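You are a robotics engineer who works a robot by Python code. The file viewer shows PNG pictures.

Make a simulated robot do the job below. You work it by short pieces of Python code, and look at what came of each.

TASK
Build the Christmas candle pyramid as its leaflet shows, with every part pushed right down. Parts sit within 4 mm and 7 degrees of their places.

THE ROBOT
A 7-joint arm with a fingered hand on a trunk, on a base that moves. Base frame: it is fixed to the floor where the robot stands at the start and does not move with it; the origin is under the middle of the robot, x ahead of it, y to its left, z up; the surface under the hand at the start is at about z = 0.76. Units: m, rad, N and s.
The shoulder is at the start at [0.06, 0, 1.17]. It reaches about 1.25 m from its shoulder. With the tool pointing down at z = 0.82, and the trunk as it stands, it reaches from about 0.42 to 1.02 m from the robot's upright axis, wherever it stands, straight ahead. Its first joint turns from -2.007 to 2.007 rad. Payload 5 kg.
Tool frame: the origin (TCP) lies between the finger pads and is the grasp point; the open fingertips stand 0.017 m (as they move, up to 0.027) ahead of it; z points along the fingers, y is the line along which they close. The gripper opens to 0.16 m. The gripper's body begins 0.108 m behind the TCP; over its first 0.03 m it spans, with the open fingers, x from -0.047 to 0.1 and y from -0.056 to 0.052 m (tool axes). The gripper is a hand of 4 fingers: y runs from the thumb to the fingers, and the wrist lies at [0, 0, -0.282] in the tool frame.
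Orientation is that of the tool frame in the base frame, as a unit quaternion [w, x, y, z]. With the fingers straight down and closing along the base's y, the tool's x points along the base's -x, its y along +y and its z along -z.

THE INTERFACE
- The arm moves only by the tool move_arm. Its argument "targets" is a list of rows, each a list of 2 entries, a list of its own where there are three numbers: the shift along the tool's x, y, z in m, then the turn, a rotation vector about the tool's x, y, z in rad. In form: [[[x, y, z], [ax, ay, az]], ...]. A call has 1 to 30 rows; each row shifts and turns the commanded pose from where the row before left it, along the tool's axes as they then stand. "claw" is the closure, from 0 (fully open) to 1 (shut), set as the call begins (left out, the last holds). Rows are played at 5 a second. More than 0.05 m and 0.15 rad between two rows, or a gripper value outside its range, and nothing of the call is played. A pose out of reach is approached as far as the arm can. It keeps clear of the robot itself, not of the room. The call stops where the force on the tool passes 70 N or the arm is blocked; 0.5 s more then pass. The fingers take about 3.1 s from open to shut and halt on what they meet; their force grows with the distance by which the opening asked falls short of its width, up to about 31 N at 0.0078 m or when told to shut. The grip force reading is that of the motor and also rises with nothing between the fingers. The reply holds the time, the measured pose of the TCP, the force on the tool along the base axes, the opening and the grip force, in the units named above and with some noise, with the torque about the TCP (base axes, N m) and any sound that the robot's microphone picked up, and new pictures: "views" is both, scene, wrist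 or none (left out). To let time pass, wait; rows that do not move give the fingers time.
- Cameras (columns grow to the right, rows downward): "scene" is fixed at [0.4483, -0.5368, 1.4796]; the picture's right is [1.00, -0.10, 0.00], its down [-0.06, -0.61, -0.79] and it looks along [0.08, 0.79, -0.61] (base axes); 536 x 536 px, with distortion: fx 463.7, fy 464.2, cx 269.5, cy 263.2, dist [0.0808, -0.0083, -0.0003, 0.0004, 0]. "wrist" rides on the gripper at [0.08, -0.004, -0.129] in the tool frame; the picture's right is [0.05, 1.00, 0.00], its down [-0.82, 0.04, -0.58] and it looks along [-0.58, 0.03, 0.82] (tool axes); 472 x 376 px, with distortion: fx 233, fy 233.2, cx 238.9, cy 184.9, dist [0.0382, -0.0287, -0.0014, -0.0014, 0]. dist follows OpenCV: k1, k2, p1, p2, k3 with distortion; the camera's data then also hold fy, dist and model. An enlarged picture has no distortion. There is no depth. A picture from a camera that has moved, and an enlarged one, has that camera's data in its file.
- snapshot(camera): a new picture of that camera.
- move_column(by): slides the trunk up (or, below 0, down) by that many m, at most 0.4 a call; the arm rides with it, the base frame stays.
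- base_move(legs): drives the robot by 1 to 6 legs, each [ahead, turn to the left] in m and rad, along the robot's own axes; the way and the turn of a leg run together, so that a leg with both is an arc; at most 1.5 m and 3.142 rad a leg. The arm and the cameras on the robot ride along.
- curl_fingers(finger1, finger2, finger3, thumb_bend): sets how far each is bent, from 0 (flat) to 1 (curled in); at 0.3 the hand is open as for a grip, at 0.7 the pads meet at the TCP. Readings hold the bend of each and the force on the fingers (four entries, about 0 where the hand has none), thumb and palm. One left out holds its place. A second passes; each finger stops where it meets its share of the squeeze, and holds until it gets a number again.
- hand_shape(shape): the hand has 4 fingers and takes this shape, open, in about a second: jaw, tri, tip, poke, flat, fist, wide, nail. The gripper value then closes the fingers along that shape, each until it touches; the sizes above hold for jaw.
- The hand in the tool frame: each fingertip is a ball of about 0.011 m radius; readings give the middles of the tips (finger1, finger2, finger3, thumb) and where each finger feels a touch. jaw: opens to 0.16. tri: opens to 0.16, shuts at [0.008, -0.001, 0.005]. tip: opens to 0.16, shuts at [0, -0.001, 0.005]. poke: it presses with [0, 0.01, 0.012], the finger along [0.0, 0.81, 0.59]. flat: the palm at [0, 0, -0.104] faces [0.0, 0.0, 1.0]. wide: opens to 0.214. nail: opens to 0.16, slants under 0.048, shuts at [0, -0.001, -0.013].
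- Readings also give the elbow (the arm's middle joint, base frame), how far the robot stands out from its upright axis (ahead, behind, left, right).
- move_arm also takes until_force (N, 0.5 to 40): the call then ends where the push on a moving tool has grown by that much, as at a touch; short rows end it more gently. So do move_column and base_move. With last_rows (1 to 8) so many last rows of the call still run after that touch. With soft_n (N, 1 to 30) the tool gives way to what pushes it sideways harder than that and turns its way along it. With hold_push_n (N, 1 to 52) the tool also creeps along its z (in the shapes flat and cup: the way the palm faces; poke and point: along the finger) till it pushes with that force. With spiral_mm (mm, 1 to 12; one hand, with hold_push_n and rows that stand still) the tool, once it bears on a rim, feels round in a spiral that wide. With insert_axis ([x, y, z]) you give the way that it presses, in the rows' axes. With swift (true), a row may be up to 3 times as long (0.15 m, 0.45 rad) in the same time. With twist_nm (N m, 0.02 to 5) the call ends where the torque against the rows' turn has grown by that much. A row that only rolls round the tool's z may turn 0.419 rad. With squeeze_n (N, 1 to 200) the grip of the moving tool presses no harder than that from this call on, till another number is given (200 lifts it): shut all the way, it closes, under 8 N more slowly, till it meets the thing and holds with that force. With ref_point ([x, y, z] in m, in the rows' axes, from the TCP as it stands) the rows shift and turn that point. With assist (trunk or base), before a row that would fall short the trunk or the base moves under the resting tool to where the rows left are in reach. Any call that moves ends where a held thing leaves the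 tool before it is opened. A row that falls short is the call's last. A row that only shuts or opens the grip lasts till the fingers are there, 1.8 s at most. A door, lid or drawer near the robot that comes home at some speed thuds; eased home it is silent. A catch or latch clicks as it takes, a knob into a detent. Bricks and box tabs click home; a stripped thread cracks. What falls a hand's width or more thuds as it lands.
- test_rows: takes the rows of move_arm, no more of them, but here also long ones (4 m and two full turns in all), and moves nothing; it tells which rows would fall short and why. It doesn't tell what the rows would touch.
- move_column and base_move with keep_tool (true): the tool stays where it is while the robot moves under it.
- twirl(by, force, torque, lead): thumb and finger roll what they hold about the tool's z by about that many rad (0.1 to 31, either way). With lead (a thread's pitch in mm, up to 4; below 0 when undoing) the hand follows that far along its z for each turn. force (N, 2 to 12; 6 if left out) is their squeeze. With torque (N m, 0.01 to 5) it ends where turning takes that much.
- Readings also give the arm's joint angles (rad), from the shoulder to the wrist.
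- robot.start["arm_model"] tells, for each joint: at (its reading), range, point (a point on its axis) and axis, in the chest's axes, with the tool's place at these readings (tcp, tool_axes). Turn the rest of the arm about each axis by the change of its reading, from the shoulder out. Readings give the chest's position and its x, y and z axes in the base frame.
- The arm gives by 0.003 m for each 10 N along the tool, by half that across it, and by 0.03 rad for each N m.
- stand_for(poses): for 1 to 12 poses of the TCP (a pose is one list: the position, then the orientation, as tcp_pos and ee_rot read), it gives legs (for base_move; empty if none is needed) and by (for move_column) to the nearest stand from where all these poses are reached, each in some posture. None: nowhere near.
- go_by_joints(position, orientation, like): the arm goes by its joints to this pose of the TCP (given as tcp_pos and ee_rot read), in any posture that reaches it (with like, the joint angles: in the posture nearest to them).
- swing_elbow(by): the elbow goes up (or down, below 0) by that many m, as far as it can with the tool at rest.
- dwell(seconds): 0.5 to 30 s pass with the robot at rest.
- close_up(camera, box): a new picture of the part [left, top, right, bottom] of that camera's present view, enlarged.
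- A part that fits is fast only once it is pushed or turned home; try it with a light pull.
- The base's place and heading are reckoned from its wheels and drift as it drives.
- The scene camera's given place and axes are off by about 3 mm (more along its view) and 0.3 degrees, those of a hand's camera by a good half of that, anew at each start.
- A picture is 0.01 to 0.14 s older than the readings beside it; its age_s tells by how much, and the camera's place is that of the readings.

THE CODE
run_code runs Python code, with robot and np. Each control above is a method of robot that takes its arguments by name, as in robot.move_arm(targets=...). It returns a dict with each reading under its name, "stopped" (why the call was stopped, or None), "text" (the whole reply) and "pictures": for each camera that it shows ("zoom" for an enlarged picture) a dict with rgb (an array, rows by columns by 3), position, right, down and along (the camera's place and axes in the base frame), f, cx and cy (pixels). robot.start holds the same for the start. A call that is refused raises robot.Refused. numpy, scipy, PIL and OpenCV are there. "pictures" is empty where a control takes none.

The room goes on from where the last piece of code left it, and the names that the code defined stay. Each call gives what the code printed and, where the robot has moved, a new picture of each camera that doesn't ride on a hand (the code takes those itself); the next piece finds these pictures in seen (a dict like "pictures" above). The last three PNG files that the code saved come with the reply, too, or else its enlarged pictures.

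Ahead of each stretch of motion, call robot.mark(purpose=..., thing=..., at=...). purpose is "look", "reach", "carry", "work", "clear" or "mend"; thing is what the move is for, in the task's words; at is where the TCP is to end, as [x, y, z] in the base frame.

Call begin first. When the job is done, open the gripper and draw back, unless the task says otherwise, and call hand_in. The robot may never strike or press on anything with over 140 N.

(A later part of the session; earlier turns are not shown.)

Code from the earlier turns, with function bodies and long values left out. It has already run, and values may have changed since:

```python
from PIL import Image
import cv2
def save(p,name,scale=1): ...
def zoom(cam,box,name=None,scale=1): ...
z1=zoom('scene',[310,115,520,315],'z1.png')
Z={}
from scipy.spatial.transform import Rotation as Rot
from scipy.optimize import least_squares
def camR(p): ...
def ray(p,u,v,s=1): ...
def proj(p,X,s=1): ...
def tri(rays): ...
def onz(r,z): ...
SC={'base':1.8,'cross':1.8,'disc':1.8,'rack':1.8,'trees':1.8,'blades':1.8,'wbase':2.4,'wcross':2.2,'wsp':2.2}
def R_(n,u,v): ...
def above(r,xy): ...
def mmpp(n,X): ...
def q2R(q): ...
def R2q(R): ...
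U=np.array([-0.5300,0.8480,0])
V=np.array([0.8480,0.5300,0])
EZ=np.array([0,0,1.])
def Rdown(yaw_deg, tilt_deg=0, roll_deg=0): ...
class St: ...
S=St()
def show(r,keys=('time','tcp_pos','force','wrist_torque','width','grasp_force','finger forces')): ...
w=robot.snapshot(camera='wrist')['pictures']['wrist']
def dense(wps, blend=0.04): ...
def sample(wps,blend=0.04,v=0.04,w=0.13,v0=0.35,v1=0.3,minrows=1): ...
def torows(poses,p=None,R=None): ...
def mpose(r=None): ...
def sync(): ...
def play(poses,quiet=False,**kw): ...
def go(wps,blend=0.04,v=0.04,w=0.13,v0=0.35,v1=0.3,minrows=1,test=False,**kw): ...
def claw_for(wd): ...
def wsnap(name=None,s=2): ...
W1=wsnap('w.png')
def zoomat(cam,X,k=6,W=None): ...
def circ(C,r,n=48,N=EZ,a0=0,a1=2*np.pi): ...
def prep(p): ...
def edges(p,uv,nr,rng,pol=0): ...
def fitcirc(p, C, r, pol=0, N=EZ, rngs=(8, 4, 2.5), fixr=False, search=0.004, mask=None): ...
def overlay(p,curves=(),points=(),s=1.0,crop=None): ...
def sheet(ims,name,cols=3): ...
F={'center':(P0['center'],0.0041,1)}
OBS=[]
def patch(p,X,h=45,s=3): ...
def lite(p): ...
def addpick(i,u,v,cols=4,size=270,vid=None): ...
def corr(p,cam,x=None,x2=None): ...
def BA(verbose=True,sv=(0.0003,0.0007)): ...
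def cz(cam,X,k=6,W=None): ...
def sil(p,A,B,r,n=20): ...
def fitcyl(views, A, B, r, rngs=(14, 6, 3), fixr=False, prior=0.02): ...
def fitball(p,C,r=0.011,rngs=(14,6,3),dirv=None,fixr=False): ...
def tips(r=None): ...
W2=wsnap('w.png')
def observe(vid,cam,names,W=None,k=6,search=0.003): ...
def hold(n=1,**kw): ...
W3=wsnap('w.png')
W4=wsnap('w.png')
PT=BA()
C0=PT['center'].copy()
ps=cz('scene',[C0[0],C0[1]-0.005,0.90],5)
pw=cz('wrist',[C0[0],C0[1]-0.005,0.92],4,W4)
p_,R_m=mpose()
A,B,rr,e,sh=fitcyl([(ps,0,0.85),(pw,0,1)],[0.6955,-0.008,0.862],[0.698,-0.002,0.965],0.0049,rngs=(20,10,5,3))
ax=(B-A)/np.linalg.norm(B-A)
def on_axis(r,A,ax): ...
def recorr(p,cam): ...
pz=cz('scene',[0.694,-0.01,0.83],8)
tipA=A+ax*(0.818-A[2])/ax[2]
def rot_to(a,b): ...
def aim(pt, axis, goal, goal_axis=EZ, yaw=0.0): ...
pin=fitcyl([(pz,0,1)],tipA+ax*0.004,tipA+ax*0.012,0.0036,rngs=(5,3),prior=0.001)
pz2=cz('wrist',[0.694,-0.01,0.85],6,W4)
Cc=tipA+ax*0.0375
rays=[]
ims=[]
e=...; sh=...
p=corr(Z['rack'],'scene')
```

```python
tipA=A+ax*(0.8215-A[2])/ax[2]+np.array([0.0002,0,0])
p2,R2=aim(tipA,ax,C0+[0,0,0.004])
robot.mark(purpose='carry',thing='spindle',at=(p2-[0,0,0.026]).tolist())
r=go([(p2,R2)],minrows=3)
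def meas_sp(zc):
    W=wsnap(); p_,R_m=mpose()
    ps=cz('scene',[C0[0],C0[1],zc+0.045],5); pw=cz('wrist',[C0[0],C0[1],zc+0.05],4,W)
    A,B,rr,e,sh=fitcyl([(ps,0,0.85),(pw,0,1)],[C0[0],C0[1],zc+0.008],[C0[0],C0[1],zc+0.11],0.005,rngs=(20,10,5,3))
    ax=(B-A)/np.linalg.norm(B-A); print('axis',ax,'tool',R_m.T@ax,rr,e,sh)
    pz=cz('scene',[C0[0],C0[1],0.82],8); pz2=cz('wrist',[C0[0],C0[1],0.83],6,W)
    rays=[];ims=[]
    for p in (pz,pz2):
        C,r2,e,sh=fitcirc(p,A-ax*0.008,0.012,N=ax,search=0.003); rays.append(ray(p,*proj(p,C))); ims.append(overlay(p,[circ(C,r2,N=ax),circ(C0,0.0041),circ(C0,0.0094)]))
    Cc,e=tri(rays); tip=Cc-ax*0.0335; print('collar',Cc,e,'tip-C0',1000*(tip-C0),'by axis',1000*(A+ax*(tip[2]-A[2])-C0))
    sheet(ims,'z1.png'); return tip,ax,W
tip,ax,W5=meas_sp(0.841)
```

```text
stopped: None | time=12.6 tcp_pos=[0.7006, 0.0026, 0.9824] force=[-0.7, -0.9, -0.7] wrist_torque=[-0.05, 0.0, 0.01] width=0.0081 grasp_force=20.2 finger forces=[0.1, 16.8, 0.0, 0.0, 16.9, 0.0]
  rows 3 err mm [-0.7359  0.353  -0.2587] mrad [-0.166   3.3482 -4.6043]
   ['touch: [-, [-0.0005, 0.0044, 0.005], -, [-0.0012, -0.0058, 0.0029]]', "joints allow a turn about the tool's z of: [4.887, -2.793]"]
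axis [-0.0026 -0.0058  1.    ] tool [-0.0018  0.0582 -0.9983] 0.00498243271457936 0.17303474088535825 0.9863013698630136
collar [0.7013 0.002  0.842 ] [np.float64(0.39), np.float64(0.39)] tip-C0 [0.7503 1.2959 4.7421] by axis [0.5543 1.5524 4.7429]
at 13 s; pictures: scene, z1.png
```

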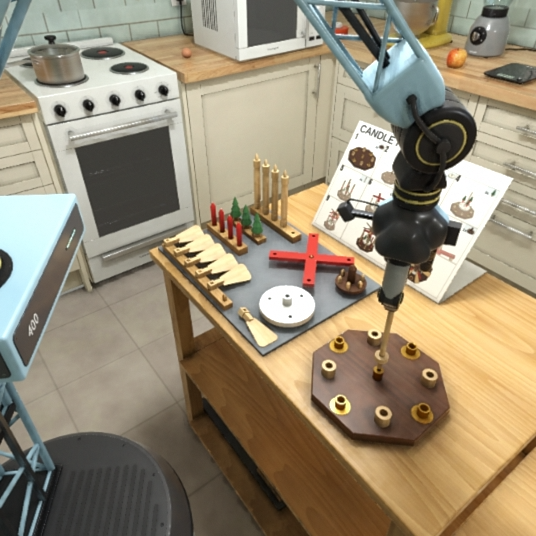

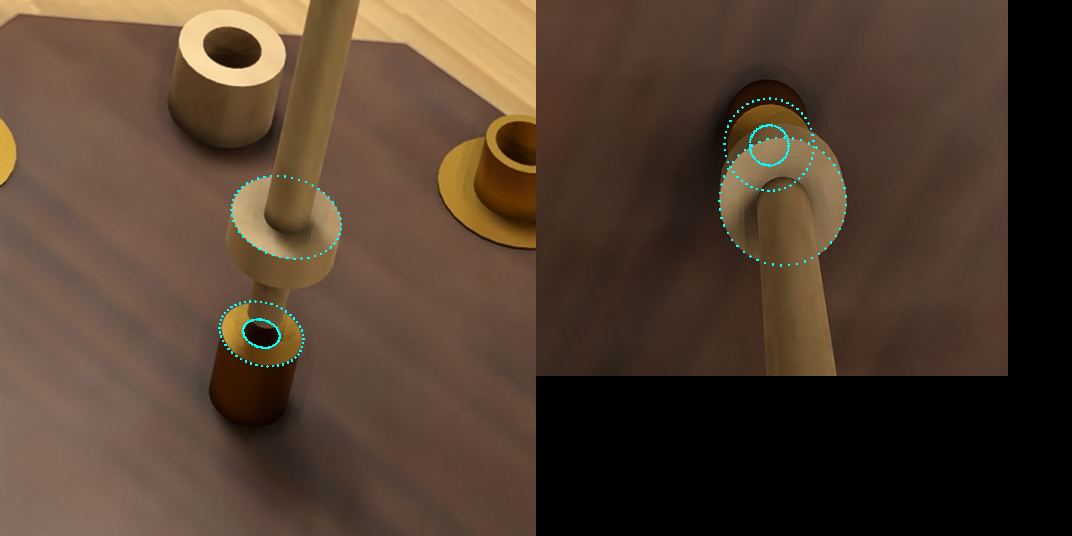

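```python
LM=['center','P_far','P_left','P_near','P_right','C_fl','C_fr','C_nr','C_nl']
for k in F:
    if k in PT: F[k]=(PT[k],F[k][1],F[k][2])
class WV:
    # a wrist view whose small pose error is fitted from known circles
    def __init__(s,names=LM,quiet=False,search=0.003):
        s.W=wsnap(); s.x=np.zeros(6); obs=[]; Wc=corr(s.W,'wrist')
        for n in names:
            C,r,pol=F[n]
            if np.dot(C-Wc['position'],Wc['along'])<0.03: continue
            u,v=proj(Wc,C)
            if not(12<u<460 and 12<v<320): continue
            p0=zoomat('wrist',C,6,s.W); p=corr(p0,'wrist'); C2,r2,e,sh=fitcirc(p,C,r,pol,search=search)
            if sh>0.8 and abs(r2-r)<0.0005: obs.append((n,p0,proj(p,C2),C))
        s.obs=obs
        def res(x): return np.concatenate([(proj(corr(p,'wrist',None,x),C)-uv)/p['f']*np.linalg.norm(C-p['position'])/0.0001 for n,p,uv,C in obs]+[x[:3]/0.0004,x[3:]/0.001])
        if obs:
            o=least_squares(res,s.x,x_scale=1e-3,loss='soft_l1'); s.x=o.x
            if not quiet: print('view fit',[o_[0] for o_ in obs],np.round(1000*s.x,2),'max res mm',round(0.1*abs(o.fun[:-6]).max(),2))
    def z(s,X,k=6): return corr(zoomat('wrist',X,k,s.W),'wrist',None,s.x)
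    def keep(s,vid):
        for n,p,uv,C in s.obs: OBS.append((n,vid,'wrist',lite(p),uv))
def meas_sp(zc):
    wv=WV(); p_,R_m=mpose()
    ps=cz('scene',[C0[0],C0[1],zc+0.045],5); pw=wv.z([C0[0],C0[1],zc+0.05],4)
    A,B,rr,e,sh=fitcyl([(ps,0,0.85),(pw,0,1)],[C0[0],C0[1],zc+0.008],[C0[0],C0[1],zc+0.11],0.005,rngs=(20,10,5,3))
    ax=(B-A)/np.linalg.norm(B-A); print('axis',ax,'tool',R_m.T@ax,rr,e,sh)
    pz=cz('scene',[C0[0],C0[1],0.82],8); pz2=wv.z([C0[0],C0[1],0.83],6)
    rays=[];ims=[]
    for p in (pz,pz2):
        C,r2,e,sh=fitcirc(p,A-ax*0.008,0.012,N=ax,search=0.003); rays.append(ray(p,*proj(p,C))); ims.append(overlay(p,[circ(C,r2,N=ax),circ(C0,0.0041),circ(C0,0.0094)]))
    Cc,e=tri(rays); tip=Cc-ax*0.0335; print('collar',Cc,e,'tip-C0',1000*(tip-C0),'by axis',1000*(A+ax*(tip[2]-A[2])-C0))
    sheet(ims,'z1.png'); return 0.5*(tip+A+ax*(tip[2]-A[2])),ax,wv
tip,ax,wv=meas_sp(0.842); wv.keep('w5')
p2,R2=aim(tip,ax,C0+[0,0,0.002],goal_axis=ax)
r=go([(p2,R2)],minrows=2)
tip,ax,wv=meas_sp(0.839)
```

```text
view fit ['P_far', 'P_near', 'C_fr', 'C_nl'] [-0.2  -0.71  0.57 -0.57 -0.11  0.64] max res mm 0.09
axis [-0.0015 -0.0059  1.    ] tool [-0.0028  0.0587 -0.9983] 0.0049966044045623974 0.1414554292339916 0.9722222222222222
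collar [0.701  0.0021 0.8418] [np.float64(0.06), np.float64(0.06)] tip-C0 [0.4123 1.3723 4.6009] by axis [0.3833 1.4495 4.6017]
stopped: None | time=13.3 tcp_pos=[0.6995, 0.001, 0.9811] force=[-1.1, -0.3, -0.6] wrist_torque=[0.0, 0.0, -0.02] width=0.0081 grasp_force=20.3 finger forces=[0.1, 16.9, 0.0, 0.0, 16.9, 0.1]
  rows 2 err mm [-1.4381  0.1639  1.0426] mrad [ 1.2471  0.9005 -4.6462]
   ['touch: [-, [-0.0013, 0.0042, 0.0047], -, [-0.0003, -0.0059, 0.0028]]', "joints allow a turn about the tool's z of: [4.887, -2.793]"]
view fit ['P_far', 'P_near', 'C_fr', 'C_nl'] [-1.7  -0.82 -0.39 -1.55  0.36  1.03] max res mm 0.06
axis [-0.002  -0.0061  1.    ] tool [-0.0039  0.0607 -0.9981] 0.004984031775384456 0.1725547872806458 0.9859154929577465
collar [0.7009 0.0011 0.8389] [np.float64(0.08), np.float64(0.08)] tip-C0 [0.3213 0.4005 1.6835] by axis [0.217  0.3964 1.6844]
at 13 s; pictures: scene, z1.png
```

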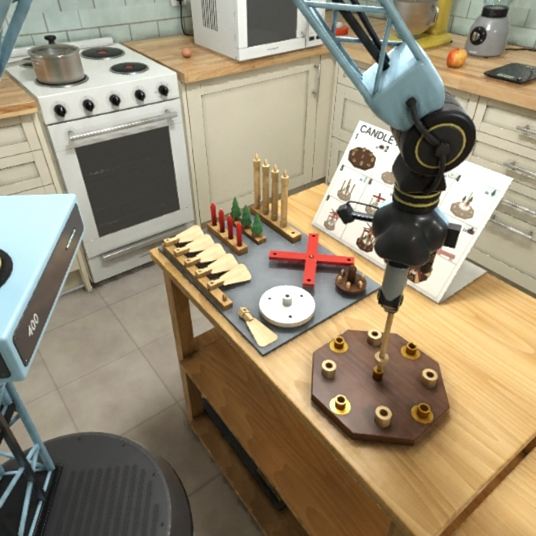

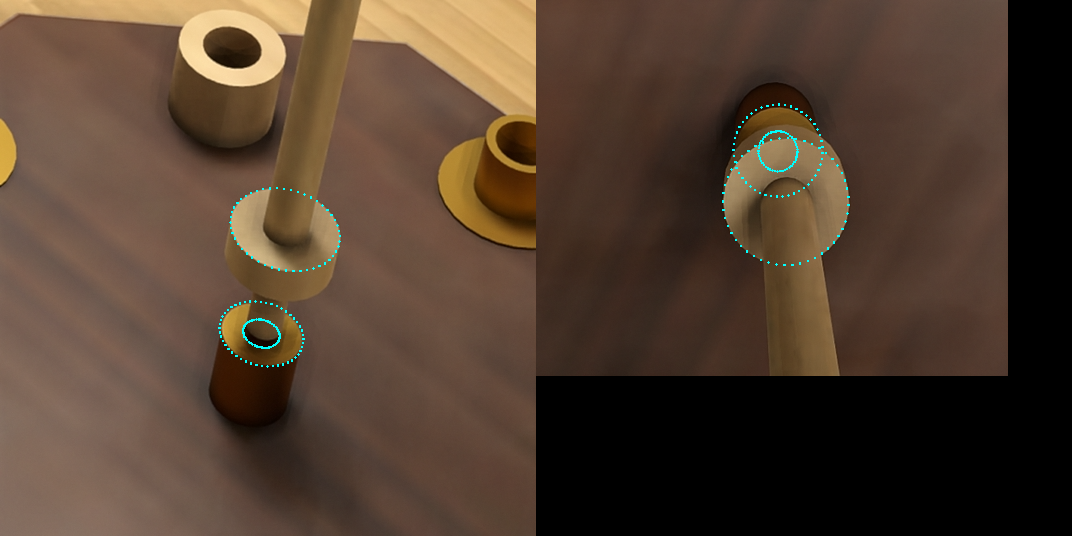

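```python
def line(d,n,p=None,R=None):
    p=S.p if p is None else p; R=S.R if R is None else R
    return [(p+np.array(d)*(i+1)/n,R) for i in range(n)]
p0=S.p+np.array([-0.0003,-0.0005,-0.001]); S.pre=(S.p.copy(),S.R.copy())
r=play([(p0,S.R)]+line([0.0001,0.0002,-0.027],7,p0),until_force=5)
print(r['text'].split('\n')[0])
pz=cz('scene',[C0[0],C0[1],0.82],8); overlay(pz,s=1.3).save('z1.png')
```

```text
stopped: stopped in row 8: the force on the tool changed by as much as was asked; the commanded pose now lies on the row's line, as far along as the tool got | time=15.6 tcp_pos=[0.7005, 0.0012, 0.9576] force=[0.2, 0.3, 2.3] wrist_torque=[0.01, -0.02, 0.03] width=0.0084 grasp_force=20.4 finger forces=[0.0, 18.5, 0.1, 0.0, 18.4, 0.0]
  rows 8 err mm [-0.2381  0.6639  5.5426] mrad [ 1.2471  0.9005 -4.6462]
   ['touch: [-, [-0.0009, 0.0037, 0.0045], -, [-0.001, -0.0063, 0.0028]]', "joints allow a turn about the tool's z of: [4.887, -2.793]", "stopped in row 8: the force on the tool changed by as much as was asked; the commanded pose now lies on the row's line, as far along as the tool got"]
time: 15.6
at 16 s; pictures: scene, z1.png
```

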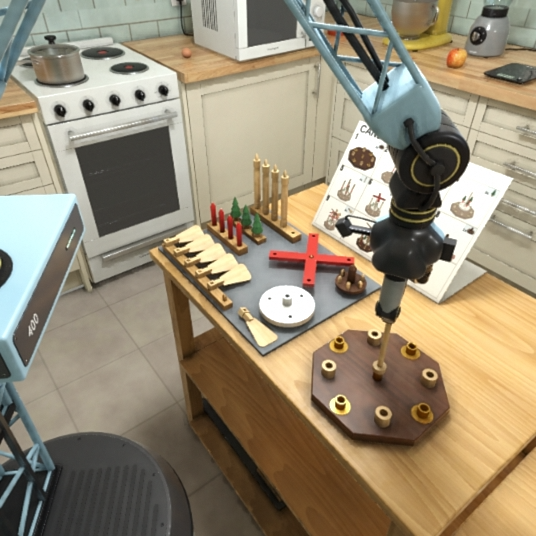

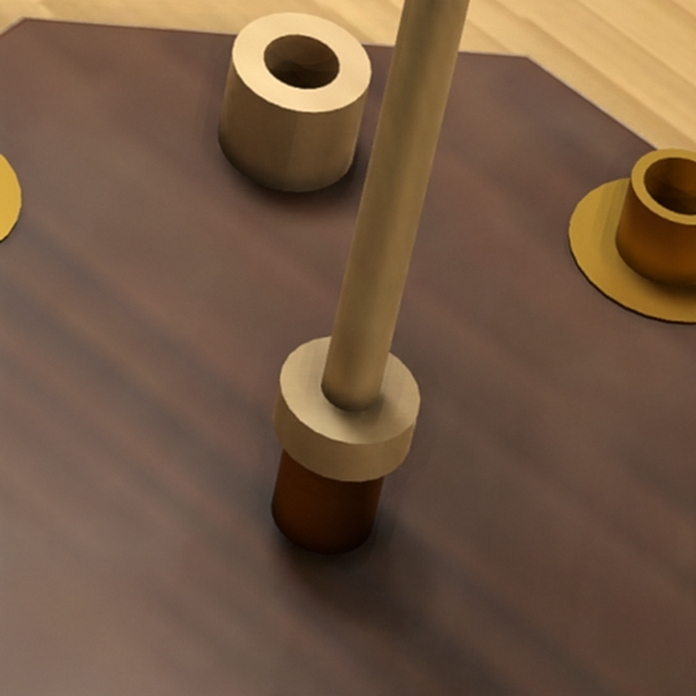

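```python
def fixz(r=None):
    S.p[2]=mpose(r)[0][2]-0.0003*max(0,(S.last if r is None else r)['force'][2])*0
def zof(C,rad,cam='scene',pol=0,N=EZ,search=0.002,k=8):
    p=cz(cam,C,k); C2,r2,e,sh=fitcirc(p,C,rad,pol,N=N,search=search); X,lat=above(ray(p,*proj(p,C2)),C)
    return X[2],round(lat,2),round(1000*r2,2),round(sh,2)
fixz()
print(zof(C0+[0,0,0.012],0.012))
robot.mark(purpose='work',thing='spindle',at=(S.p-[0,0,0.002]).tolist())
r=play(line([0,0,-0.006],4),until_force=12); fixz()
print(zof(C0+[0,0,0.012],0.012))
pz=cz('scene',[C0[0],C0[1],0.81],10); overlay(pz,[circ(C0,0.012),circ(C0+[0,0,0.01],0.012)],s=1.3).save('z1.png')
```

```text
(np.float64(0.8153433840624447), np.float64(0.09), np.float64(11.98), 0.84)
stopped: None | time=16.9 tcp_pos=[0.6989, 0.0013, 0.955] force=[-0.1, -0.4, 12.6] wrist_torque=[0.0, -0.03, -0.05] width=0.0078 grasp_force=20.4 finger forces=[0.0, 19.6, 0.0, 0.0, 19.3, 0.0]
  rows 4 err mm [-1.8381  0.7639  3.4   ] mrad [ 0.7507 -0.9665 -6.6378]
   ['touch: [-, [-0.0013, 0.0043, 0.0055], -, [-0.0012, -0.0052, 0.0028]]', "joints allow a turn about the tool's z of: [4.887, -2.793]"]
(np.float64(0.8153838506642411), np.float64(0.14), np.float64(11.97), 0.84)
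at 17 s; pictures: scene, z1.png
```

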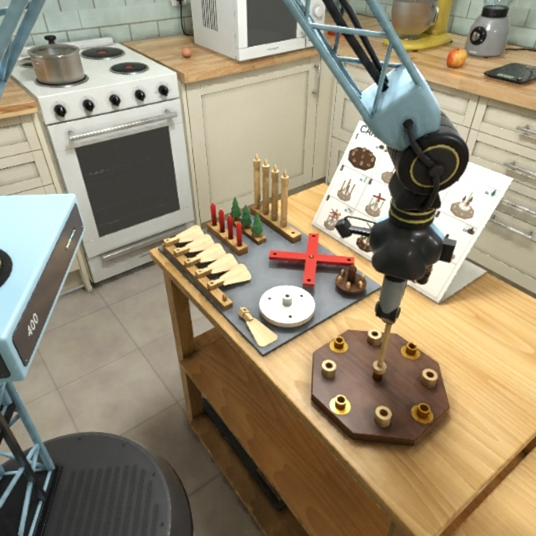

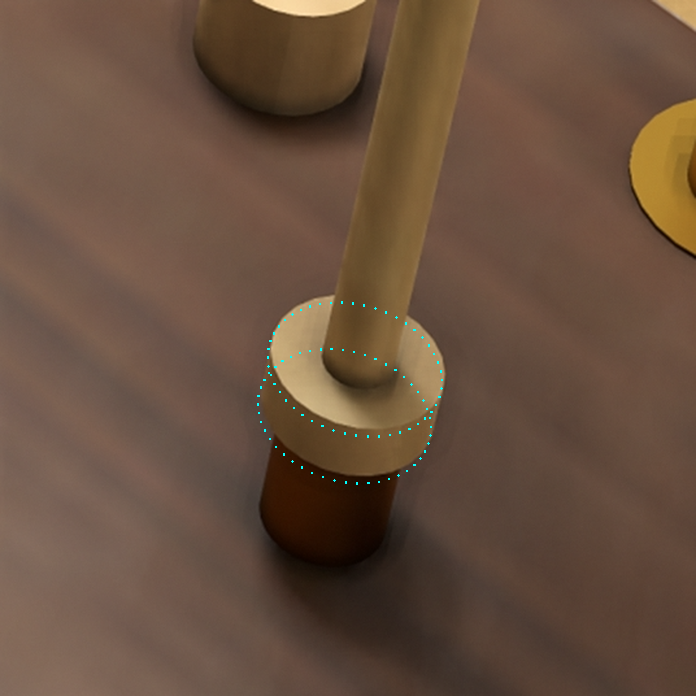

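```python
S.p[2]=0.9516
def tool_pt(W,r,u,v,x,s=2):
    p,R=mpose(r); o,d=ray(corr(W,'wrist'),u,v,s); o=R.T@(o-p); d=R.T@d; return o+d*(x-o[0])/d[0]
L_=S.log
for nm,W,r,pts in [('8',W3,L_[2],[(228,395,.016),(378,335,.013),(692,420,.012),(586,337,.012)]),('28',W2,L_[1],[(195,400,.016),(346,334,.013),(735,427,.012),(628,339,.012)]),('48',W1,L_[0],[(153,409,.016),(308,334,.013),(762,437,.012),(648,344,.012)])]:
    print(nm,[np.round(1000*tool_pt(W,r,*q)[1:]) for q in pts])
# scene view of hand2: thumb base, finger3 joints, box corners
p,R=mpose(L_[0]); ph=corr(Z['hand2'],'scene')
def tp2(u,v,x=None,y=None):
    o,d=ray(ph,u,v,1.8); o=R.T@(o-p); d=R.T@d
    return np.round(1000*(o+d*((x-o[0])/d[0])))
print('thumb pip',tp2(366,601,-.016),'dip',tp2(403,681,-.013),'base',tp2(405,445,0),'f3 base',tp2(605,430,-.03),'pip',tp2(690,528,-.042),'dip',tp2(731,587,-.042),'f2 pip',tp2(607,537,-.012))
print('box',tp2(587,338,-.061),tp2(612,330,-.061),tp2(583,423,-.061),tp2(608,414,-.061))
# parts, by the calibrated scene camera
def RC(n,u,v): return ray(corr(Z[n],'scene'),u,v,SC[n])
PL=[onz(RC('rack',*t),0.9557) for t in [(558,203),(459,146),(363,91),(271,38)]]
TR=[onz(RC('trees',*t),0.8556) for t in [(661,289),(541,204),(427,123)]]
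print(PL,TR)
print('shoulder',above(RC('rack',556,272),PL[0]),'head bottom',above(RC('rack',553,335),PL[0]),'bottom',above(RC('rack',544,762),PL[0]))
print('tree tiers',[above(RC('trees',*q),TR[0])[0][2] for q in [(663,370),(664,425),(664,485),(665,540)]])
mz=onz(RC('blades',0,0),0)
zm=0.7683
for nm,n,b,t in [('pillar rack','rack',(635,948),(637,884)),('tree rack','trees',(673,644),(672,598)),('candle rack','trees',(470,761),(468,696)),('blade rack','bl5',(376,858),(373,781))]:
    B=onz(RC(n,*b),zm); print(nm,B,above(RC(n,*t),B))
print('mat by rack',tri([RC('rack',635,948),ray(corr(Z['wsp'],'wrist'),122,288,2.2)]))
for k in ['D1','D2','D3','Dc']:
    o=[x for x in OBS if x[0]==k and x[1]=='s'][0]; rr_=ray(corr(o[3],'scene'),*o[4])
    PT[k]=onz(rr_,PT['D1'][2]) if k!='Dc' else above(rr_,(PT['D1']+PT['D2']+PT['D3'])/3)[0]; print(k,PT[k])
print('disc rim bottom',above(RC('disc',612,612),onz(RC('disc',613,568),PT['D1'][2])))
for q in [(620,135),(783,330),(765,378),(298,343),(368,462)]: print('blade5',onz(RC('bl5',*q),0.79))
```

```text
8 [array([-52., -51.]), array([-26., -19.]), array([ 49., -48.]), array([ 32., -14.])]
28 [array([-57., -53.]), array([-35., -20.]), array([ 59., -50.]), array([ 44., -14.])]
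48 [array([-66., -56.]), array([-46., -20.]), array([ 63., -53.]), array([ 49., -16.])]
thumb pip [-16. -67. -58.] dip [-13. -46. -20.] base [   0.  -37. -107.] f3 base [ -30.   38. -106.] pip [-42.  77. -63.] dip [-42. 104. -33.] f2 pip [-12.  61. -54.]
box [ -61.   -4. -155.] [ -61.    8. -156.] [ -61.   -3. -124.] [ -61.    9. -125.]
[array([0.5881, 0.5146, 0.9557]), array([0.5673, 0.5484, 0.9557]), array([0.5461, 0.5824, 0.9557]), array([0.525 , 0.6166, 0.9557])] [array([0.514 , 0.4866, 0.8556]), array([0.4876, 0.5292, 0.8556]), array([0.4613, 0.5719, 0.8556])]
shoulder (array([0.5881, 0.5146, 0.937 ]), np.float64(0.061865377367122484)) head bottom (array([0.5877, 0.5147, 0.9196]), np.float64(0.41295238531515555)) bottom (array([0.5882, 0.5146, 0.7928]), np.float64(0.048017106988973705))
tree tiers [np.float64(0.832814353591109), np.float64(0.8170387751974556), np.float64(0.7995440331925683), np.float64(0.7832310845900926)]
pillar rack [0.6063 0.4615 0.7683] (array([0.6061, 0.4615, 0.7885]), np.float64(0.15273217476435857))
tree rack [0.514  0.463  0.7683] (array([0.514 , 0.463 , 0.7821]), np.float64(0.07381785666463972))
candle rack [0.4622 0.4193 0.7683] (array([0.4624, 0.4193, 0.7874]), np.float64(0.23888958490050663))
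blade rack [0.422  0.2191 0.7683] (array([0.4224, 0.2191, 0.7833]), np.float64(0.4107620499834917))
mat by rack (array([0.6057, 0.4582, 0.7707]), [np.float64(0.01), np.float64(0.01)])
D1 [0.5932 0.2263 0.7931]
D2 [0.5223 0.2239 0.7931]
D3 [0.5597 0.1634 0.7931]
Dc [0.5584 0.2045 0.815 ]
disc rim bottom (array([0.5513, 0.1451, 0.7811]), np.float64(0.11804147096532454))
blade5 [0.4644 0.3585 0.79  ]
blade5 [0.4869 0.3073 0.79  ]
blade5 [0.4834 0.2961 0.79  ]
blade5 [0.4131 0.311  0.79  ]
blade5 [0.4232 0.2819 0.79  ]
at 17 s; pictures: none, as the robot has not moved
```

```python
def hand_spheres(w=0.02,idle='out'):
    D=w-0.008; o=[]
    def chain(P,rs,tag):
        for (a,b),r in zip(zip(P[:-1],P[1:]),rs):
            for t in np.linspace(0,1,5): o.append((*(np.array(a)*(1-t)+np.array(b)*t),r,tag))
    chain([(0,-.037,-.107),(0,-.052-.35*D,-.053),(0,-.026-.5*D,-.019)],[.016,.0145],0); chain([(0,-.026-.5*D,-.019),(0,-.0155-.5*D,.004)],[.0125],1)
    chain([(0,.038,-.106),(0,.049+.35*D,-.05),(0,.032+.45*D,-.014)],[.013,.0125],2); chain([(0,.032+.45*D,-.014),(0,.013+.5*D,.006)],[.011],3)
    for x in (.03,-.03):
        if idle in('out','both'): chain([(x,.038,-.106),(x,.077,-.063),(x,.104,-.033),(x,.123,-.012)],[.013,.012,.011],4)
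        if idle in('in','both'): chain([(x,.038,-.106),(x,.071,-.058),(x,.088,-.022),(x,.095,.005)],[.013,.012,.011],4)
    for x in np.linspace(-.036,.036,5):
        for y in np.linspace(-.042,.042,5):
            for z in (-.118,-.137,-.155): o.append((x,y,z,.014,5))
    for z in (-.13,-.14,-.15): o.append((-.054,.002,z,.009,5))
    for x,z in [(.06,-.135),(.086,-.122),(.086,-.135)]: o.append((x,-.004,z,.016,6))
    for z,r in [(-.18,.032),(-.2,.032),(-.235,.045),(-.282,.055),(-.33,.055)]: o.append((0,0,z,r,7))
    return np.array(o)
TAG=['thumb','thumbtip','f2','f2tip','idle','palm','cam','wrist']
WORLD={}
def cyl(c,r,z0,z1): return ('c',np.array(c[:2]),r,z0,z1)
def obox(c,ax,h): 
    ax=np.array(ax,float); return ('b',np.array(c,float),np.c_[ax,np.cross(EZ,ax),EZ] if ax.ndim==1 else ax,np.array(h))
def sdf(o,X):
    if o[0]=='c':
        q=np.c_[np.linalg.norm(X[:,:2]-o[1],axis=1)-o[2],abs(X[:,2]-(o[3]+o[4])/2)-(o[4]-o[3])/2]
    else: q=abs((X-o[1])@o[2])-o[3]
    return np.linalg.norm(np.maximum(q,0),axis=1)+np.minimum(q.max(1),0)
def clear(poses,w=0.02,idle='out',skip=(),extra=None,top=3):
    H=hand_spheres(w,idle); 
    if extra is not None: H=np.vstack([H,extra])
    X=np.concatenate([p+H[:,:3]@R.T for p,R in poses]); rr=np.tile(H[:,3],len(poses)); tg=np.tile(H[:,4],len(poses)); out=[]
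    for n,os in WORLD.items():
        if n in skip: continue
        d=np.min([sdf(o,X) for o in os],0)-rr; i=d.argmin(); out.append((round(1000*float(d[i]),1),n,(TAG+['held'])[int(tg[i])],int(i//len(H))))
    return sorted(out)[:top]
WORLD['table']=[obox([0.8,0.1,0.72],V,[1,1,0.0445])]
WORLD['mat']=[obox(np.array([0.4965,0.0885,0.7677])+0.1675*V+0.26*U,V,[0.1675,0.26,0.003])]
nl=np.array([0.5,0,0.866]); e3=V*0.5+EZ*0.866; 
WORLD['leaflet']=[obox(np.array([0.787,0.387,0.765])+0.145*e3,np.c_[U,e3,np.cross(U,e3)],[0.225,0.15,0.006])]
WORLD['base']=[cyl(C0,0.13,0.764,0.782)]
WORLD['sockets']=[cyl(PT[k],0.0135,0.78,0.804) for k in LM[1:5]]+[cyl(PT[k],0.0095,0.78,0.800) for k in LM[5:]]
WORLD['spindle']=[cyl(C0,0.005,0.8,1.010),cyl(C0,0.012,0.78,0.8155)]
def pillar(c,zb): return [cyl(c,0.010,zb,zb+0.144),cyl(c,0.004,zb,zb+0.163)]
def tree(c,zb): return [cyl(c,0.0165,zb+0.012,zb+0.028),cyl(c,0.013,zb+0.028,zb+0.042),cyl(c,0.009,zb+0.042,zb+0.058),cyl(c,0.005,zb+0.058,zb+0.073),cyl(c,0.009,zb,zb+0.012)]
CA=[onz(RC('trees',*t),0.856) for t in [(464,399),(368,326),(276,255),(188,189)]]
for i in range(4): WORLD[f'pillar{i}']=pillar(PL[i],0.7928); WORLD[f'candle{i}']=[cyl(CA[i],0.007,0.78,0.862)]
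for i in range(3): WORLD[f'tree{i}']=tree(TR[i],0.783)
WORLD['racks']=[obox([*PL[1][:2],0.78],U,[0.1,0.015,0.011]),obox([*TR[1][:2],0.777],U,[0.07,0.014,0.007]),obox([*((CA[1]+CA[2])/2)[:2],0.78],U,[0.08,0.014,0.009]),obox([*(PT['peg6']+0.125*U)[:2],0.778],U,[0.145,0.012,0.0075]),cyl(PT['peg6'],0.005,0.78,0.804)]
def unit(v): return np.array(v)/np.linalg.norm(v)
xa=unit((PT['X_far']-PT['X_near'])*[1,1,0])
WORLD['cross']=[obox(PT['X_c']-[0,0,0.006],xa,[0.102,0.0125,0.006]),obox(PT['X_c']-[0,0,0.006],xa,[0.0125,0.102,0.006])]
WORLD['hub']=[cyl(PT['hub'],0.035,0.77,0.808),cyl(PT['hub'],0.009,0.77,0.8355)]
WORLD['disc']=[cyl(PT['Dc'],0.06,0.781,0.7931)]
BP=[onz(RC('blades',*t),0.8036) for t in [(546,642),(431,530),(321,425),(219,325),(121,230)]]; print(BP,np.diff(BP,axis=0))
for i in range(5): WORLD[f'blade{i}']=[obox([*(BP[i]+0.048*V)[:2],0.788],V,[0.057,0.024,0.016])]
LB0=onz(RC('loose',210,196),0.786); LB1=onz(RC('loose',620,760),0.772); print(LB0,LB1)
WORLD['loose']=[obox([*((LB0+LB1)/2)[:2],0.78],unit((LB1-LB0)*[1,1,0]),[0.06,0.026,0.011])]
CP=np.array([0,-0.0003,0.0045])  # contact point in the tool frame
def Rg_(yaw,tilt=0,roll=-3.4): return Rdown(yaw,tilt,roll)
print('rod axis in tool if vertical',Rg_(60).T@EZ)
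for yaw in range(0,360,15):
    R=Rg_(yaw,36); pg=PT['Dc']-[0,0,0.0065]-R@CP; pp=np.array([C0[0],C0[1],0.8154+0.034-0.0065])-R@CP
    print(yaw,clear([(pg,R)],0.04,'both',top=2),'|',clear([(pp,R)],0.04,'both',top=2,skip=['spindle']))
print(clear([(pp,R)],0.04,'both',top=1,skip=[k for k in WORLD if k!='spindle']))
```

```text
[array([0.3962, 0.2809, 0.8036]), array([0.3685, 0.3259, 0.8036]), array([0.3402, 0.3709, 0.8036]), array([0.3124, 0.4163, 0.8036]), array([0.284 , 0.4621, 0.8036])] [[-0.0278  0.045   0.    ]
 [-0.0282  0.045   0.    ]
 [-0.0279  0.0454  0.    ]
 [-0.0283  0.0458  0.    ]]
[0.466 0.2   0.786] [0.5113 0.1094 0.772 ]
rod axis in tool if vertical [ 0.      0.0593 -0.9982]
0 [(-1.6, 'hub', 'idle', 0), (1.8, 'disc', 'thumbtip', 0)] | [(25.0, 'sockets', 'idle', 0), (36.4, 'base', 'idle', 0)]
15 [(-1.0, 'cross', 'idle', 0), (1.8, 'disc', 'thumbtip', 0)] | [(18.4, 'sockets', 'idle', 0), (36.4, 'base', 'idle', 0)]
30 [(-14.8, 'cross', 'idle', 0), (1.8, 'disc', 'thumbtip', 0)] | [(20.7, 'sockets', 'idle', 0), (36.4, 'base', 'idle', 0)]
45 [(-8.5, 'cross', 'idle', 0), (1.8, 'disc', 'thumbtip', 0)] | [(19.5, 'sockets', 'idle', 0), (36.4, 'base', 'idle', 0)]
60 [(1.8, 'disc', 'thumbtip', 0), (13.3, 'mat', 'idle', 0)] | [(14.4, 'sockets', 'idle', 0), (36.4, 'base', 'idle', 0)]
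75 [(1.8, 'disc', 'thumbtip', 0), (13.3, 'mat', 'idle', 0)] | [(15.9, 'sockets', 'idle', 0), (36.4, 'base', 'idle', 0)]
90 [(1.8, 'disc', 'thumbtip', 0), (10.6, 'blade0', 'idle', 0)] | [(24.9, 'sockets', 'idle', 0), (36.4, 'base', 'idle', 0)]
105 [(-4.9, 'blade0', 'idle', 0), (1.8, 'disc', 'thumbtip', 0)] | [(18.4, 'sockets', 'idle', 0), (36.4, 'base', 'idle', 0)]
120 [(-4.0, 'blade0', 'idle', 0), (1.8, 'disc', 'thumbtip', 0)] | [(20.7, 'sockets', 'idle', 0), (36.4, 'base', 'idle', 0)]
135 [(1.8, 'disc', 'thumbtip', 0), (6.4, 'blade0', 'idle', 0)] | [(19.5, 'sockets', 'idle', 0), (36.4, 'base', 'idle', 0)]
150 [(-2.6, 'racks', 'idle', 0), (1.8, 'disc', 'thumbtip', 0)] | [(14.4, 'sockets', 'idle', 0), (36.4, 'base', 'idle', 0)]
165 [(-7.0, 'loose', 'idle', 0), (1.8, 'disc', 'thumbtip', 0)] | [(15.9, 'sockets', 'idle', 0), (36.4, 'base', 'idle', 0)]
180 [(-7.0, 'loose', 'idle', 0), (1.8, 'disc', 'thumbtip', 0)] | [(25.0, 'sockets', 'idle', 0), (36.4, 'base', 'idle', 0)]
195 [(-7.0, 'loose', 'idle', 0), (1.8, 'disc', 'thumbtip', 0)] | [(18.4, 'sockets', 'idle', 0), (36.4, 'base', 'idle', 0)]
210 [(-7.0, 'loose', 'idle', 0), (1.8, 'disc', 'thumbtip', 0)] | [(20.7, 'sockets', 'idle', 0), (36.4, 'base', 'idle', 0)]
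225 [(-7.0, 'loose', 'idle', 0), (1.8, 'disc', 'thumbtip', 0)] | [(19.4, 'sockets', 'idle', 0), (36.4, 'base', 'idle', 0)]
240 [(-6.6, 'loose', 'idle', 0), (1.8, 'disc', 'thumbtip', 0)] | [(14.4, 'sockets', 'idle', 0), (36.4, 'base', 'idle', 0)]
255 [(1.8, 'disc', 'thumbtip', 0), (12.0, 'loose', 'idle', 0)] | [(15.9, 'sockets', 'idle', 0), (36.4, 'base', 'idle', 0)]
270 [(1.8, 'disc', 'thumbtip', 0), (17.2, 'base', 'idle', 0)] | [(24.9, 'sockets', 'idle', 0), (36.4, 'base', 'idle', 0)]
285 [(1.8, 'disc', 'thumbtip', 0), (6.6, 'sockets', 'idle', 0)] | [(18.4, 'sockets', 'idle', 0), (36.4, 'base', 'idle', 0)]
300 [(1.8, 'disc', 'thumbtip', 0), (14.9, 'base', 'idle', 0)] | [(20.8, 'sockets', 'idle', 0), (36.4, 'base', 'idle', 0)]
315 [(1.8, 'disc', 'thumbtip', 0), (19.5, 'table', 'idle', 0)] | [(19.4, 'sockets', 'idle', 0), (36.4, 'base', 'idle', 0)]
330 [(1.8, 'disc', 'thumbtip', 0), (14.0, 'mat', 'idle', 0)] | [(14.4, 'sockets', 'idle', 0), (36.4, 'base', 'idle', 0)]
345 [(1.8, 'disc', 'thumbtip', 0), (13.3, 'mat', 'idle', 0)] | [(15.9, 'sockets', 'idle', 0), (36.4, 'base', 'idle', 0)]
[(13.3, 'spindle', 'f2tip', 0)]
at 17 s; pictures: none, as the robot has not moved
```

```python
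src=np.float32([[160,287],[680,567],[0,0],[0,0]])
pL=zoom('scene',[385,222,465,302]); save(pL,'z2.png',1.6)
# the leaflet's plane from its corners
BR=tri([ray(corr(z1,'scene'),331,496),ray(corr(w,'wrist'),415,357,2)])[0]; BL=tri([ray(corr(z1,'scene'),5,291),ray(corr(w,'wrist'),835,152,2)])[0]
TLr=tri([ray(corr(Z['hand2'],'scene'),818,563,1.8)]+[ (BL,unit(e3))])
print(BR,BL,TLr)
eu=unit(BR-BL); o,d=ray(corr(Z['hand2'],'scene'),818,563,1.8); TL=o+d*np.dot(BL-o,eu)/np.dot(d,eu); ev=unit(TL-BL); print(TL,ev,np.linalg.norm(TL-BL),np.linalg.norm(BR-BL))
def rect(p,a0,a1,b0,b1,n=800):
    a,b=np.meshgrid(np.linspace(a0,a1,n),np.linspace(b1,b0,int(n*(b1-b0)/(a1-a0)))); X=BL+a.reshape(-1,1)*eu+b.reshape(-1,1)*ev
    uv=proj(corr(p,'scene'),X).astype(np.float32); return Image.fromarray(cv2.remap(np.asarray(p['rgb']).astype(np.uint8),uv[:,0].reshape(a.shape),uv[:,1].reshape(a.shape),cv2.INTER_CUBIC))
rect(pL,0.285,0.415,0.0,0.11).save('z1.png')
```

```text
[0.8988 0.205  0.7638] [0.675  0.5656 0.758 ] (array([0.8022, 0.6468, 1.0217]), [np.float64(1.89), np.float64(1.89)])
[0.8006 0.6478 1.0222] [0.4133 0.2704 0.8695] 0.30376683328914234 0.42440284126914984
at 17 s; pictures: z2.png, z1.png
```

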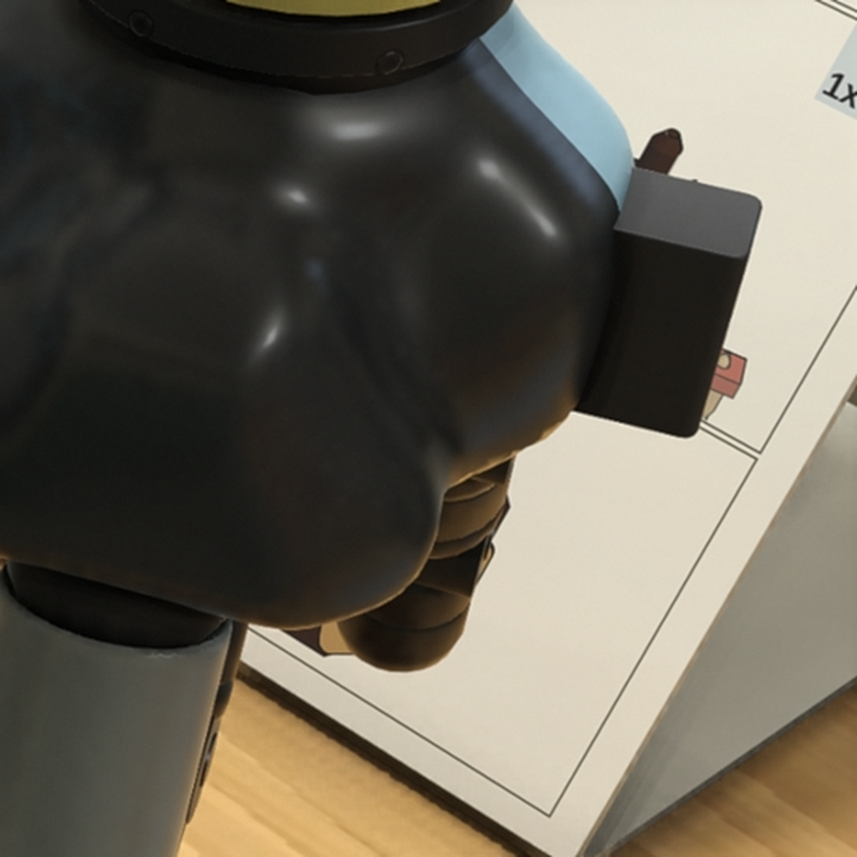

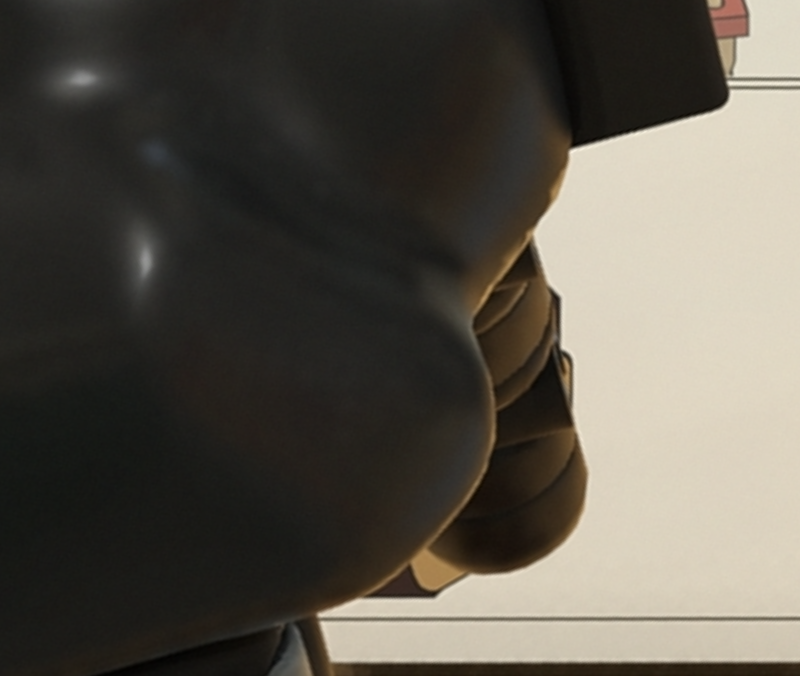

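```python
def run(poses,**kw):
    # play any number of poses; settings go with the first call
    r=None
    for i in range(0,len(poses),30):
        r=play(poses[i:i+30],**(kw if i==0 else {k:v for k,v in kw.items() if k=='quiet'}))
        if r['stopped']: break
    return r
def unload(dz,n=3): return line([0,0,dz],n-1)+[(S.p+[0,0,dz],S.R)]
Rd=Rg_(75,36); pg=PT['Dc']-[0,0,0.006]-Rd@CP
robot.mark(purpose='clear',thing='spindle',at=(S.p+[0,0,0.004]).tolist())
pre=unload(0.0045); p1=pre[-1][0]
path=sample([(p1,S.R),(p1+0.06*S.R[:,0]*[1,1,0],S.R),(pg+[0,0,0.08],Rd),(pg+[0,0,0.035],Rd)],blend=[0.03,0.04],v0=0.25)
print(len(path),clear(path,0.04,'both'))
print(robot.test_rows(targets=torows(pre+path))['text'])
r=play(pre,claw=claw_for(0.04))
robot.mark(purpose='reach',thing='turntable disc',at=pg.tolist())
r=play(path)
print(r['joint angles'])
W6=wsnap('w.png')
```

```text
10 [(17.4, 'spindle', 'f2tip', 0), (37.3, 'disc', 'thumbtip', 9), (42.2, 'cross', 'idle', 9)]
every row is in reach
fingertips at the last pose, as now bent (base frame): [[0.555, 0.304, 0.831], [0.561, 0.217, 0.843], [0.602, 0.291, 0.866], [0.553, 0.191, 0.844]]
stopped: None | time=18.0 tcp_pos=[0.699, -0.0002, 0.9547] force=[0.1, 0.6, -0.3] wrist_torque=[-0.01, -0.02, 0.01] width=0.0221 grasp_force=0.0 finger forces=[0.0, 0.0, 0.0, 0.0, 0.0, 0.0]
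  rows 3 err mm [-1.7381 -0.7361 -1.4   ] mrad [ 3.1773  0.3832 -4.625 ]
   ["joints allow a turn about the tool's z of: [4.887, -2.793]"]
stopped: None | time=21.5 tcp_pos=[0.5538, 0.2063, 0.8469] force=[0.0, 0.1, -0.8] wrist_torque=[-0.01, -0.01, 0.0] width=0.0404 grasp_force=0.1 finger forces=[0.0, 0.0, 0.0, 0.0, 0.0, 0.0]
  rows 10 err mm [-2.0658  1.062  -0.7625] mrad [ 1.0078 -2.5757 -1.8202]
   ["joints allow a turn about the tool's z of: [5.76, -4.014]"]
[-1.159, 0.789, -0.59, 2.436, 0.265, -0.391, -0.794]
at 21 s; pictures: scene, w.png
```

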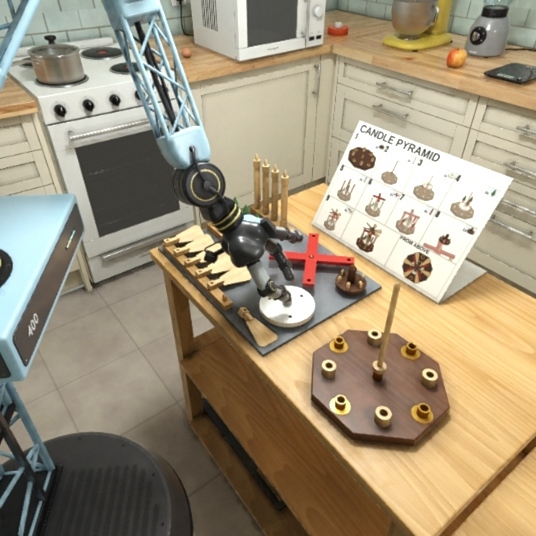

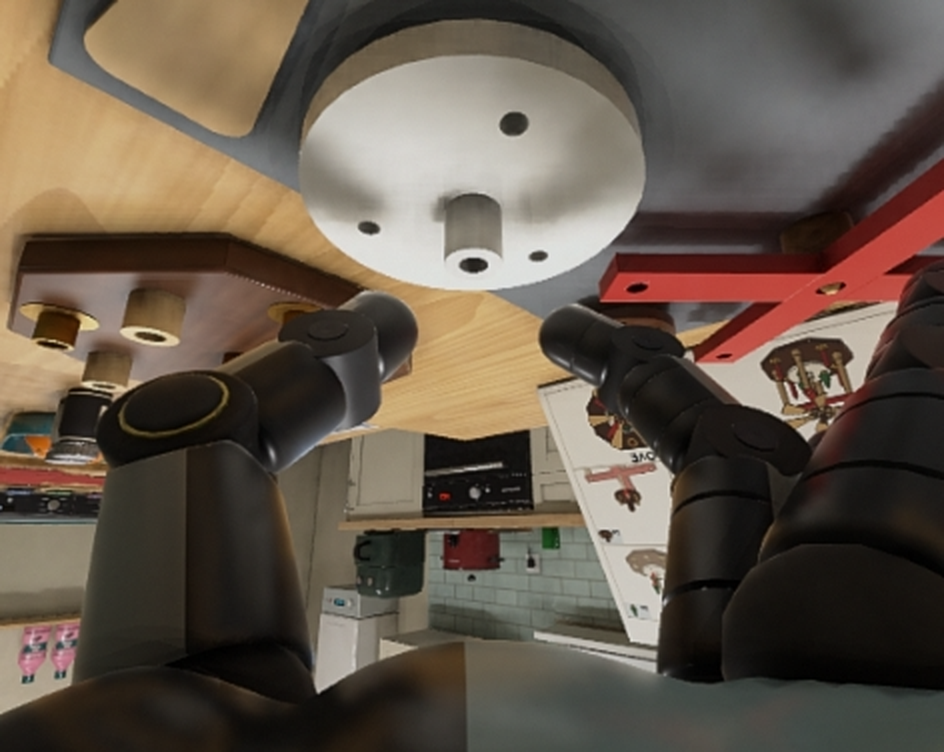

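```python
for k in F:
    if k in PT: F[k]=(PT[k],F[k][1],F[k][2])
ims=observe('w6','wrist',['D1','D2','D3','Dc','X_near','X_right','X_c','P_left','C_nl','P_near'],W=W6,search=0.004)
sheet(ims,'z1.png',5)
PT2=BA(True,sv=(0.0007,0.0015)); PT.update(PT2)
```

```text
w6 D1 [ 1. -1.] r 4.26 e 0.12 1.0 
w6 D2 [ 0.6 -1.1] r 4.29 e 0.12 1.0 
w6 D3 [ 0.7 -1.2] r 4.27 e 0.12 1.0 
w6 Dc [ 1.1 -1.2] r 5.28 e 0.1 1.0 
w6 X_near [ 1.  -0.7] r 4.65 e 0.13 1.0 
w6 X_right [ 0.9 -0.1] r 4.59 e 0.12 1.0 
w6 X_c [ 0.4 -0.1] r 5.75 e 0.14 0.9 
w6 P_left [ 1.1 -1.8] r 7.13 e 0.14 1.0 
w6 C_nl [ 1.1 -1.7] r 7.24 e 0.12 1.0 
w6 P_near [ 0.8 -1.1] r 7.08 e 0.12 1.0 
cost 12.6 n 80 scene [-0.1354  0.4676  1.955  -5.1588 -0.9029  2.6324] wrist [ 0.0858  0.261  -0.3671  2.0574  1.4043  1.5288] 
 sd [1.4908 1.3125 2.1967 1.0764 1.2038 1.1469 0.9171 0.936  1.1772 1.0605 1.2972 1.1605]
  w0 [-0.3123  0.2044 -0.6633  0.4224 -1.2307  0.4375]
  w1 [ 0.1214 -0.2347  0.3584 -0.9493  0.7905  0.3964]
  w2 [-0.3979 -0.1257  0.2354  0.4882  0.2493 -0.2473]
  w4 [ 0.0931  0.6411 -0.457   0.4493 -0.081  -0.3771]
  w5 [-0.132  -0.2388  0.3511 -0.2117 -0.2586  0.5123]
  w6 [ 0.6723 -0.1669  0.1051  0.2784  0.8523 -0.3413]
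  center [0.7009 0.0007 0.8041] [0.8 1.  1.1] []
  P_far [0.7186 0.089  0.8041] [0.8 0.9 1.1] []
  P_left [0.6127 0.0184 0.8042] [0.9 1.  1.1] []
  P_near [ 0.6833 -0.0876  0.8041] [0.9 1.1 1.1] []
  P_right [ 0.7891 -0.017   0.8041] [0.8 1.  1.1] []
  C_fl [0.6466 0.0823 0.8001] [0.8 0.9 1.1] []
  C_fr [0.7825 0.0551 0.8001] [0.8 0.9 1.1] []
  C_nr [ 0.7552 -0.0809  0.8002] [0.9 1.1 1.1] []
  C_nl [ 0.6194 -0.0536  0.8002] [0.9 1.1 1.1] []
  X_near [0.6166 0.2685 0.8012] [0.8 0.9 1.1] []
  X_far [0.6571 0.4437 0.8015] [0.8 0.9 1.2] []
  X_right [0.7244 0.3357 0.8013] [0.8 0.8 1.2] []
  X_left [0.5492 0.3765 0.8014] [0.9 0.9 1.2] []
  X_c [0.6368 0.3561 0.8014] [0.8 0.9 1.2] []
  D1 [0.5933 0.2258 0.7933] [0.9 0.9 1.1] []
  D2 [0.5223 0.2234 0.7933] [0.9 0.9 1.1] []
  D3 [0.5598 0.1631 0.7933] [0.9 0.9 1.1] []
  Dc [0.5584 0.2041 0.8153] [0.9 0.9 1.1] []
  pl1 [0.5879 0.5141 0.9554] [0.9 0.9 1.2] []
  pl2 [0.5668 0.5481 0.9554] [0.9 1.  1.2] []
  tr1 [0.5139 0.4855 0.8554] [1.  0.9 1.2] []
  hub [0.7153 0.2699 0.8352] [0.8 0.8 1.1] []
  peg6 [0.4234 0.2354 0.8038] [1.  1.  1.2] []
at 21 s; pictures: z1.png
```

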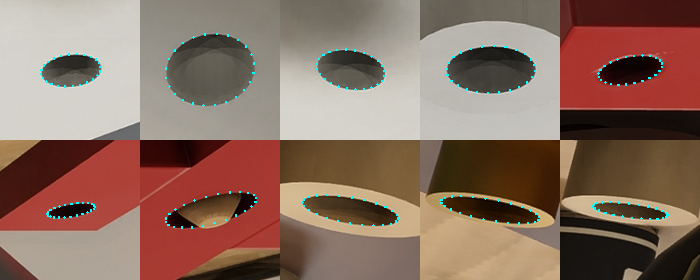

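```python
for k in F:
    if k in PT: F[k]=(PT[k],F[k][1],F[k][2])
C0=PT['center'].copy()
def WVinit(s,names=LM,quiet=False,search=0.003):
    s.W=wsnap(); s.x=np.zeros(6); obs=[]; Wc=corr(s.W,'wrist')
    for n in names:
        C,r,pol=F[n]
        if np.dot(C-Wc['position'],Wc['along'])<0.03: continue
        u,v=proj(Wc,C)
        if not(12<u<460 and 12<v<320): continue
        p0=zoomat('wrist',C,6 if np.linalg.norm(C-Wc['position'])>0.15 else 4,s.W); p=corr(p0,'wrist')
        try: C2,r2,e,sh=fitcirc(p,C,r,pol,search=search)
        except Exception: continue
        if sh>0.8 and abs(r2-r)<0.0005: obs.append((n,p0,proj(p,C2),C))
    s.obs=obs
    def res(x): return np.concatenate([(proj(corr(p,'wrist',None,x),C)-uv)/p['f']*np.linalg.norm(C-p['position'])/0.0001 for n,p,uv,C in obs]+[x[:3]/0.0007,x[3:]/0.0013])
    if obs:
        o=least_squares(res,s.x,x_scale=1e-3,loss='soft_l1'); s.x=o.x
    c=corr(s.W,'wrist',None,s.x); Q=camR(c).T@camR(Wc); p,R=mpose()
    s.p=c['position']+Q@(p-Wc['position']); s.R=Q@R; s.err=s.p-S.p
    if not quiet: print('view fit',[o_[0] for o_ in obs],'res',round(0.1*abs(o.fun[:-6]).max(),2) if obs else None,'true-cmd',np.round(1000*s.err,1),np.round(1000*Rot.from_matrix(s.R@S.R.T).as_rotvec(),1))
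WV.__init__=WVinit
wv=WV(['D1','D2','D3','Dc','X_near','X_right','X_c','P_left','C_nl','P_near'])
pg=PT['Dc']-[0,0,0.006]-Rd@CP-wv.err
go([(pg,Rd)],v=0.02,test=True)
r=go([(pg,Rd)],v=0.02,claw=claw_for(0.032))
wv=WV(['D1','D2','D3','X_near','X_right','X_c','P_left','C_nl','P_near'])
print('boss axis in tool',1000*wv.R.T@(PT['Dc']-[0,0,0.006]-wv.p),r['fingertips'])
sheet([overlay(cz('scene',PT['Dc'],6)),overlay(wv.z(PT['Dc'],3))],'z1.png')
```

```text
view fit ['D1', 'D2', 'D3', 'Dc', 'X_near', 'X_right', 'X_c', 'P_left', 'C_nl', 'P_near'] res 0.06 true-cmd [-1.9  1.6 -0.9] [ 1.  -2.8 -2.7]
4 every row is in reach
fingertips at the last pose, as now bent (base frame): [[0.553, 0.333, 0.814], [0.567, 0.232, 0.81], [0.6, 0.32, 0.849], [0.552, 0.171, 0.808]]
stopped: None | time=22.7 tcp_pos=[0.5555, 0.2047, 0.8127] force=[-0.3, 0.8, 0.6] wrist_torque=[0.0, -0.03, -0.01] width=0.0332 grasp_force=0.0 finger forces=[0.0, 0.1, 0.0, 0.0, 0.4, 0.0]
  rows 4 err mm [-2.2958  1.4883 -1.1367] mrad [ 0.6422 -0.0432  0.2729]
   ['touch: [-, -, -, [0.0092, -0.0324, 0.0176]]', "joints allow a turn about the tool's z of: [5.585, -4.014]"]
view fit ['D2', 'X_c', 'C_nl', 'P_near'] res 0.74 true-cmd [-1.5  2.1 -0.8] [-0.7 -2.4 -0.6]
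boss axis in tool [ 0.2841 -0.9024  4.3802] [[0.0296, 0.1243, -0.0146], [0.0002, 0.0256, 0.0064], [-0.0294, 0.1246, -0.0145], [0.0001, -0.0289, 0.0042]]
at 23 s; pictures: scene, z1.png
```

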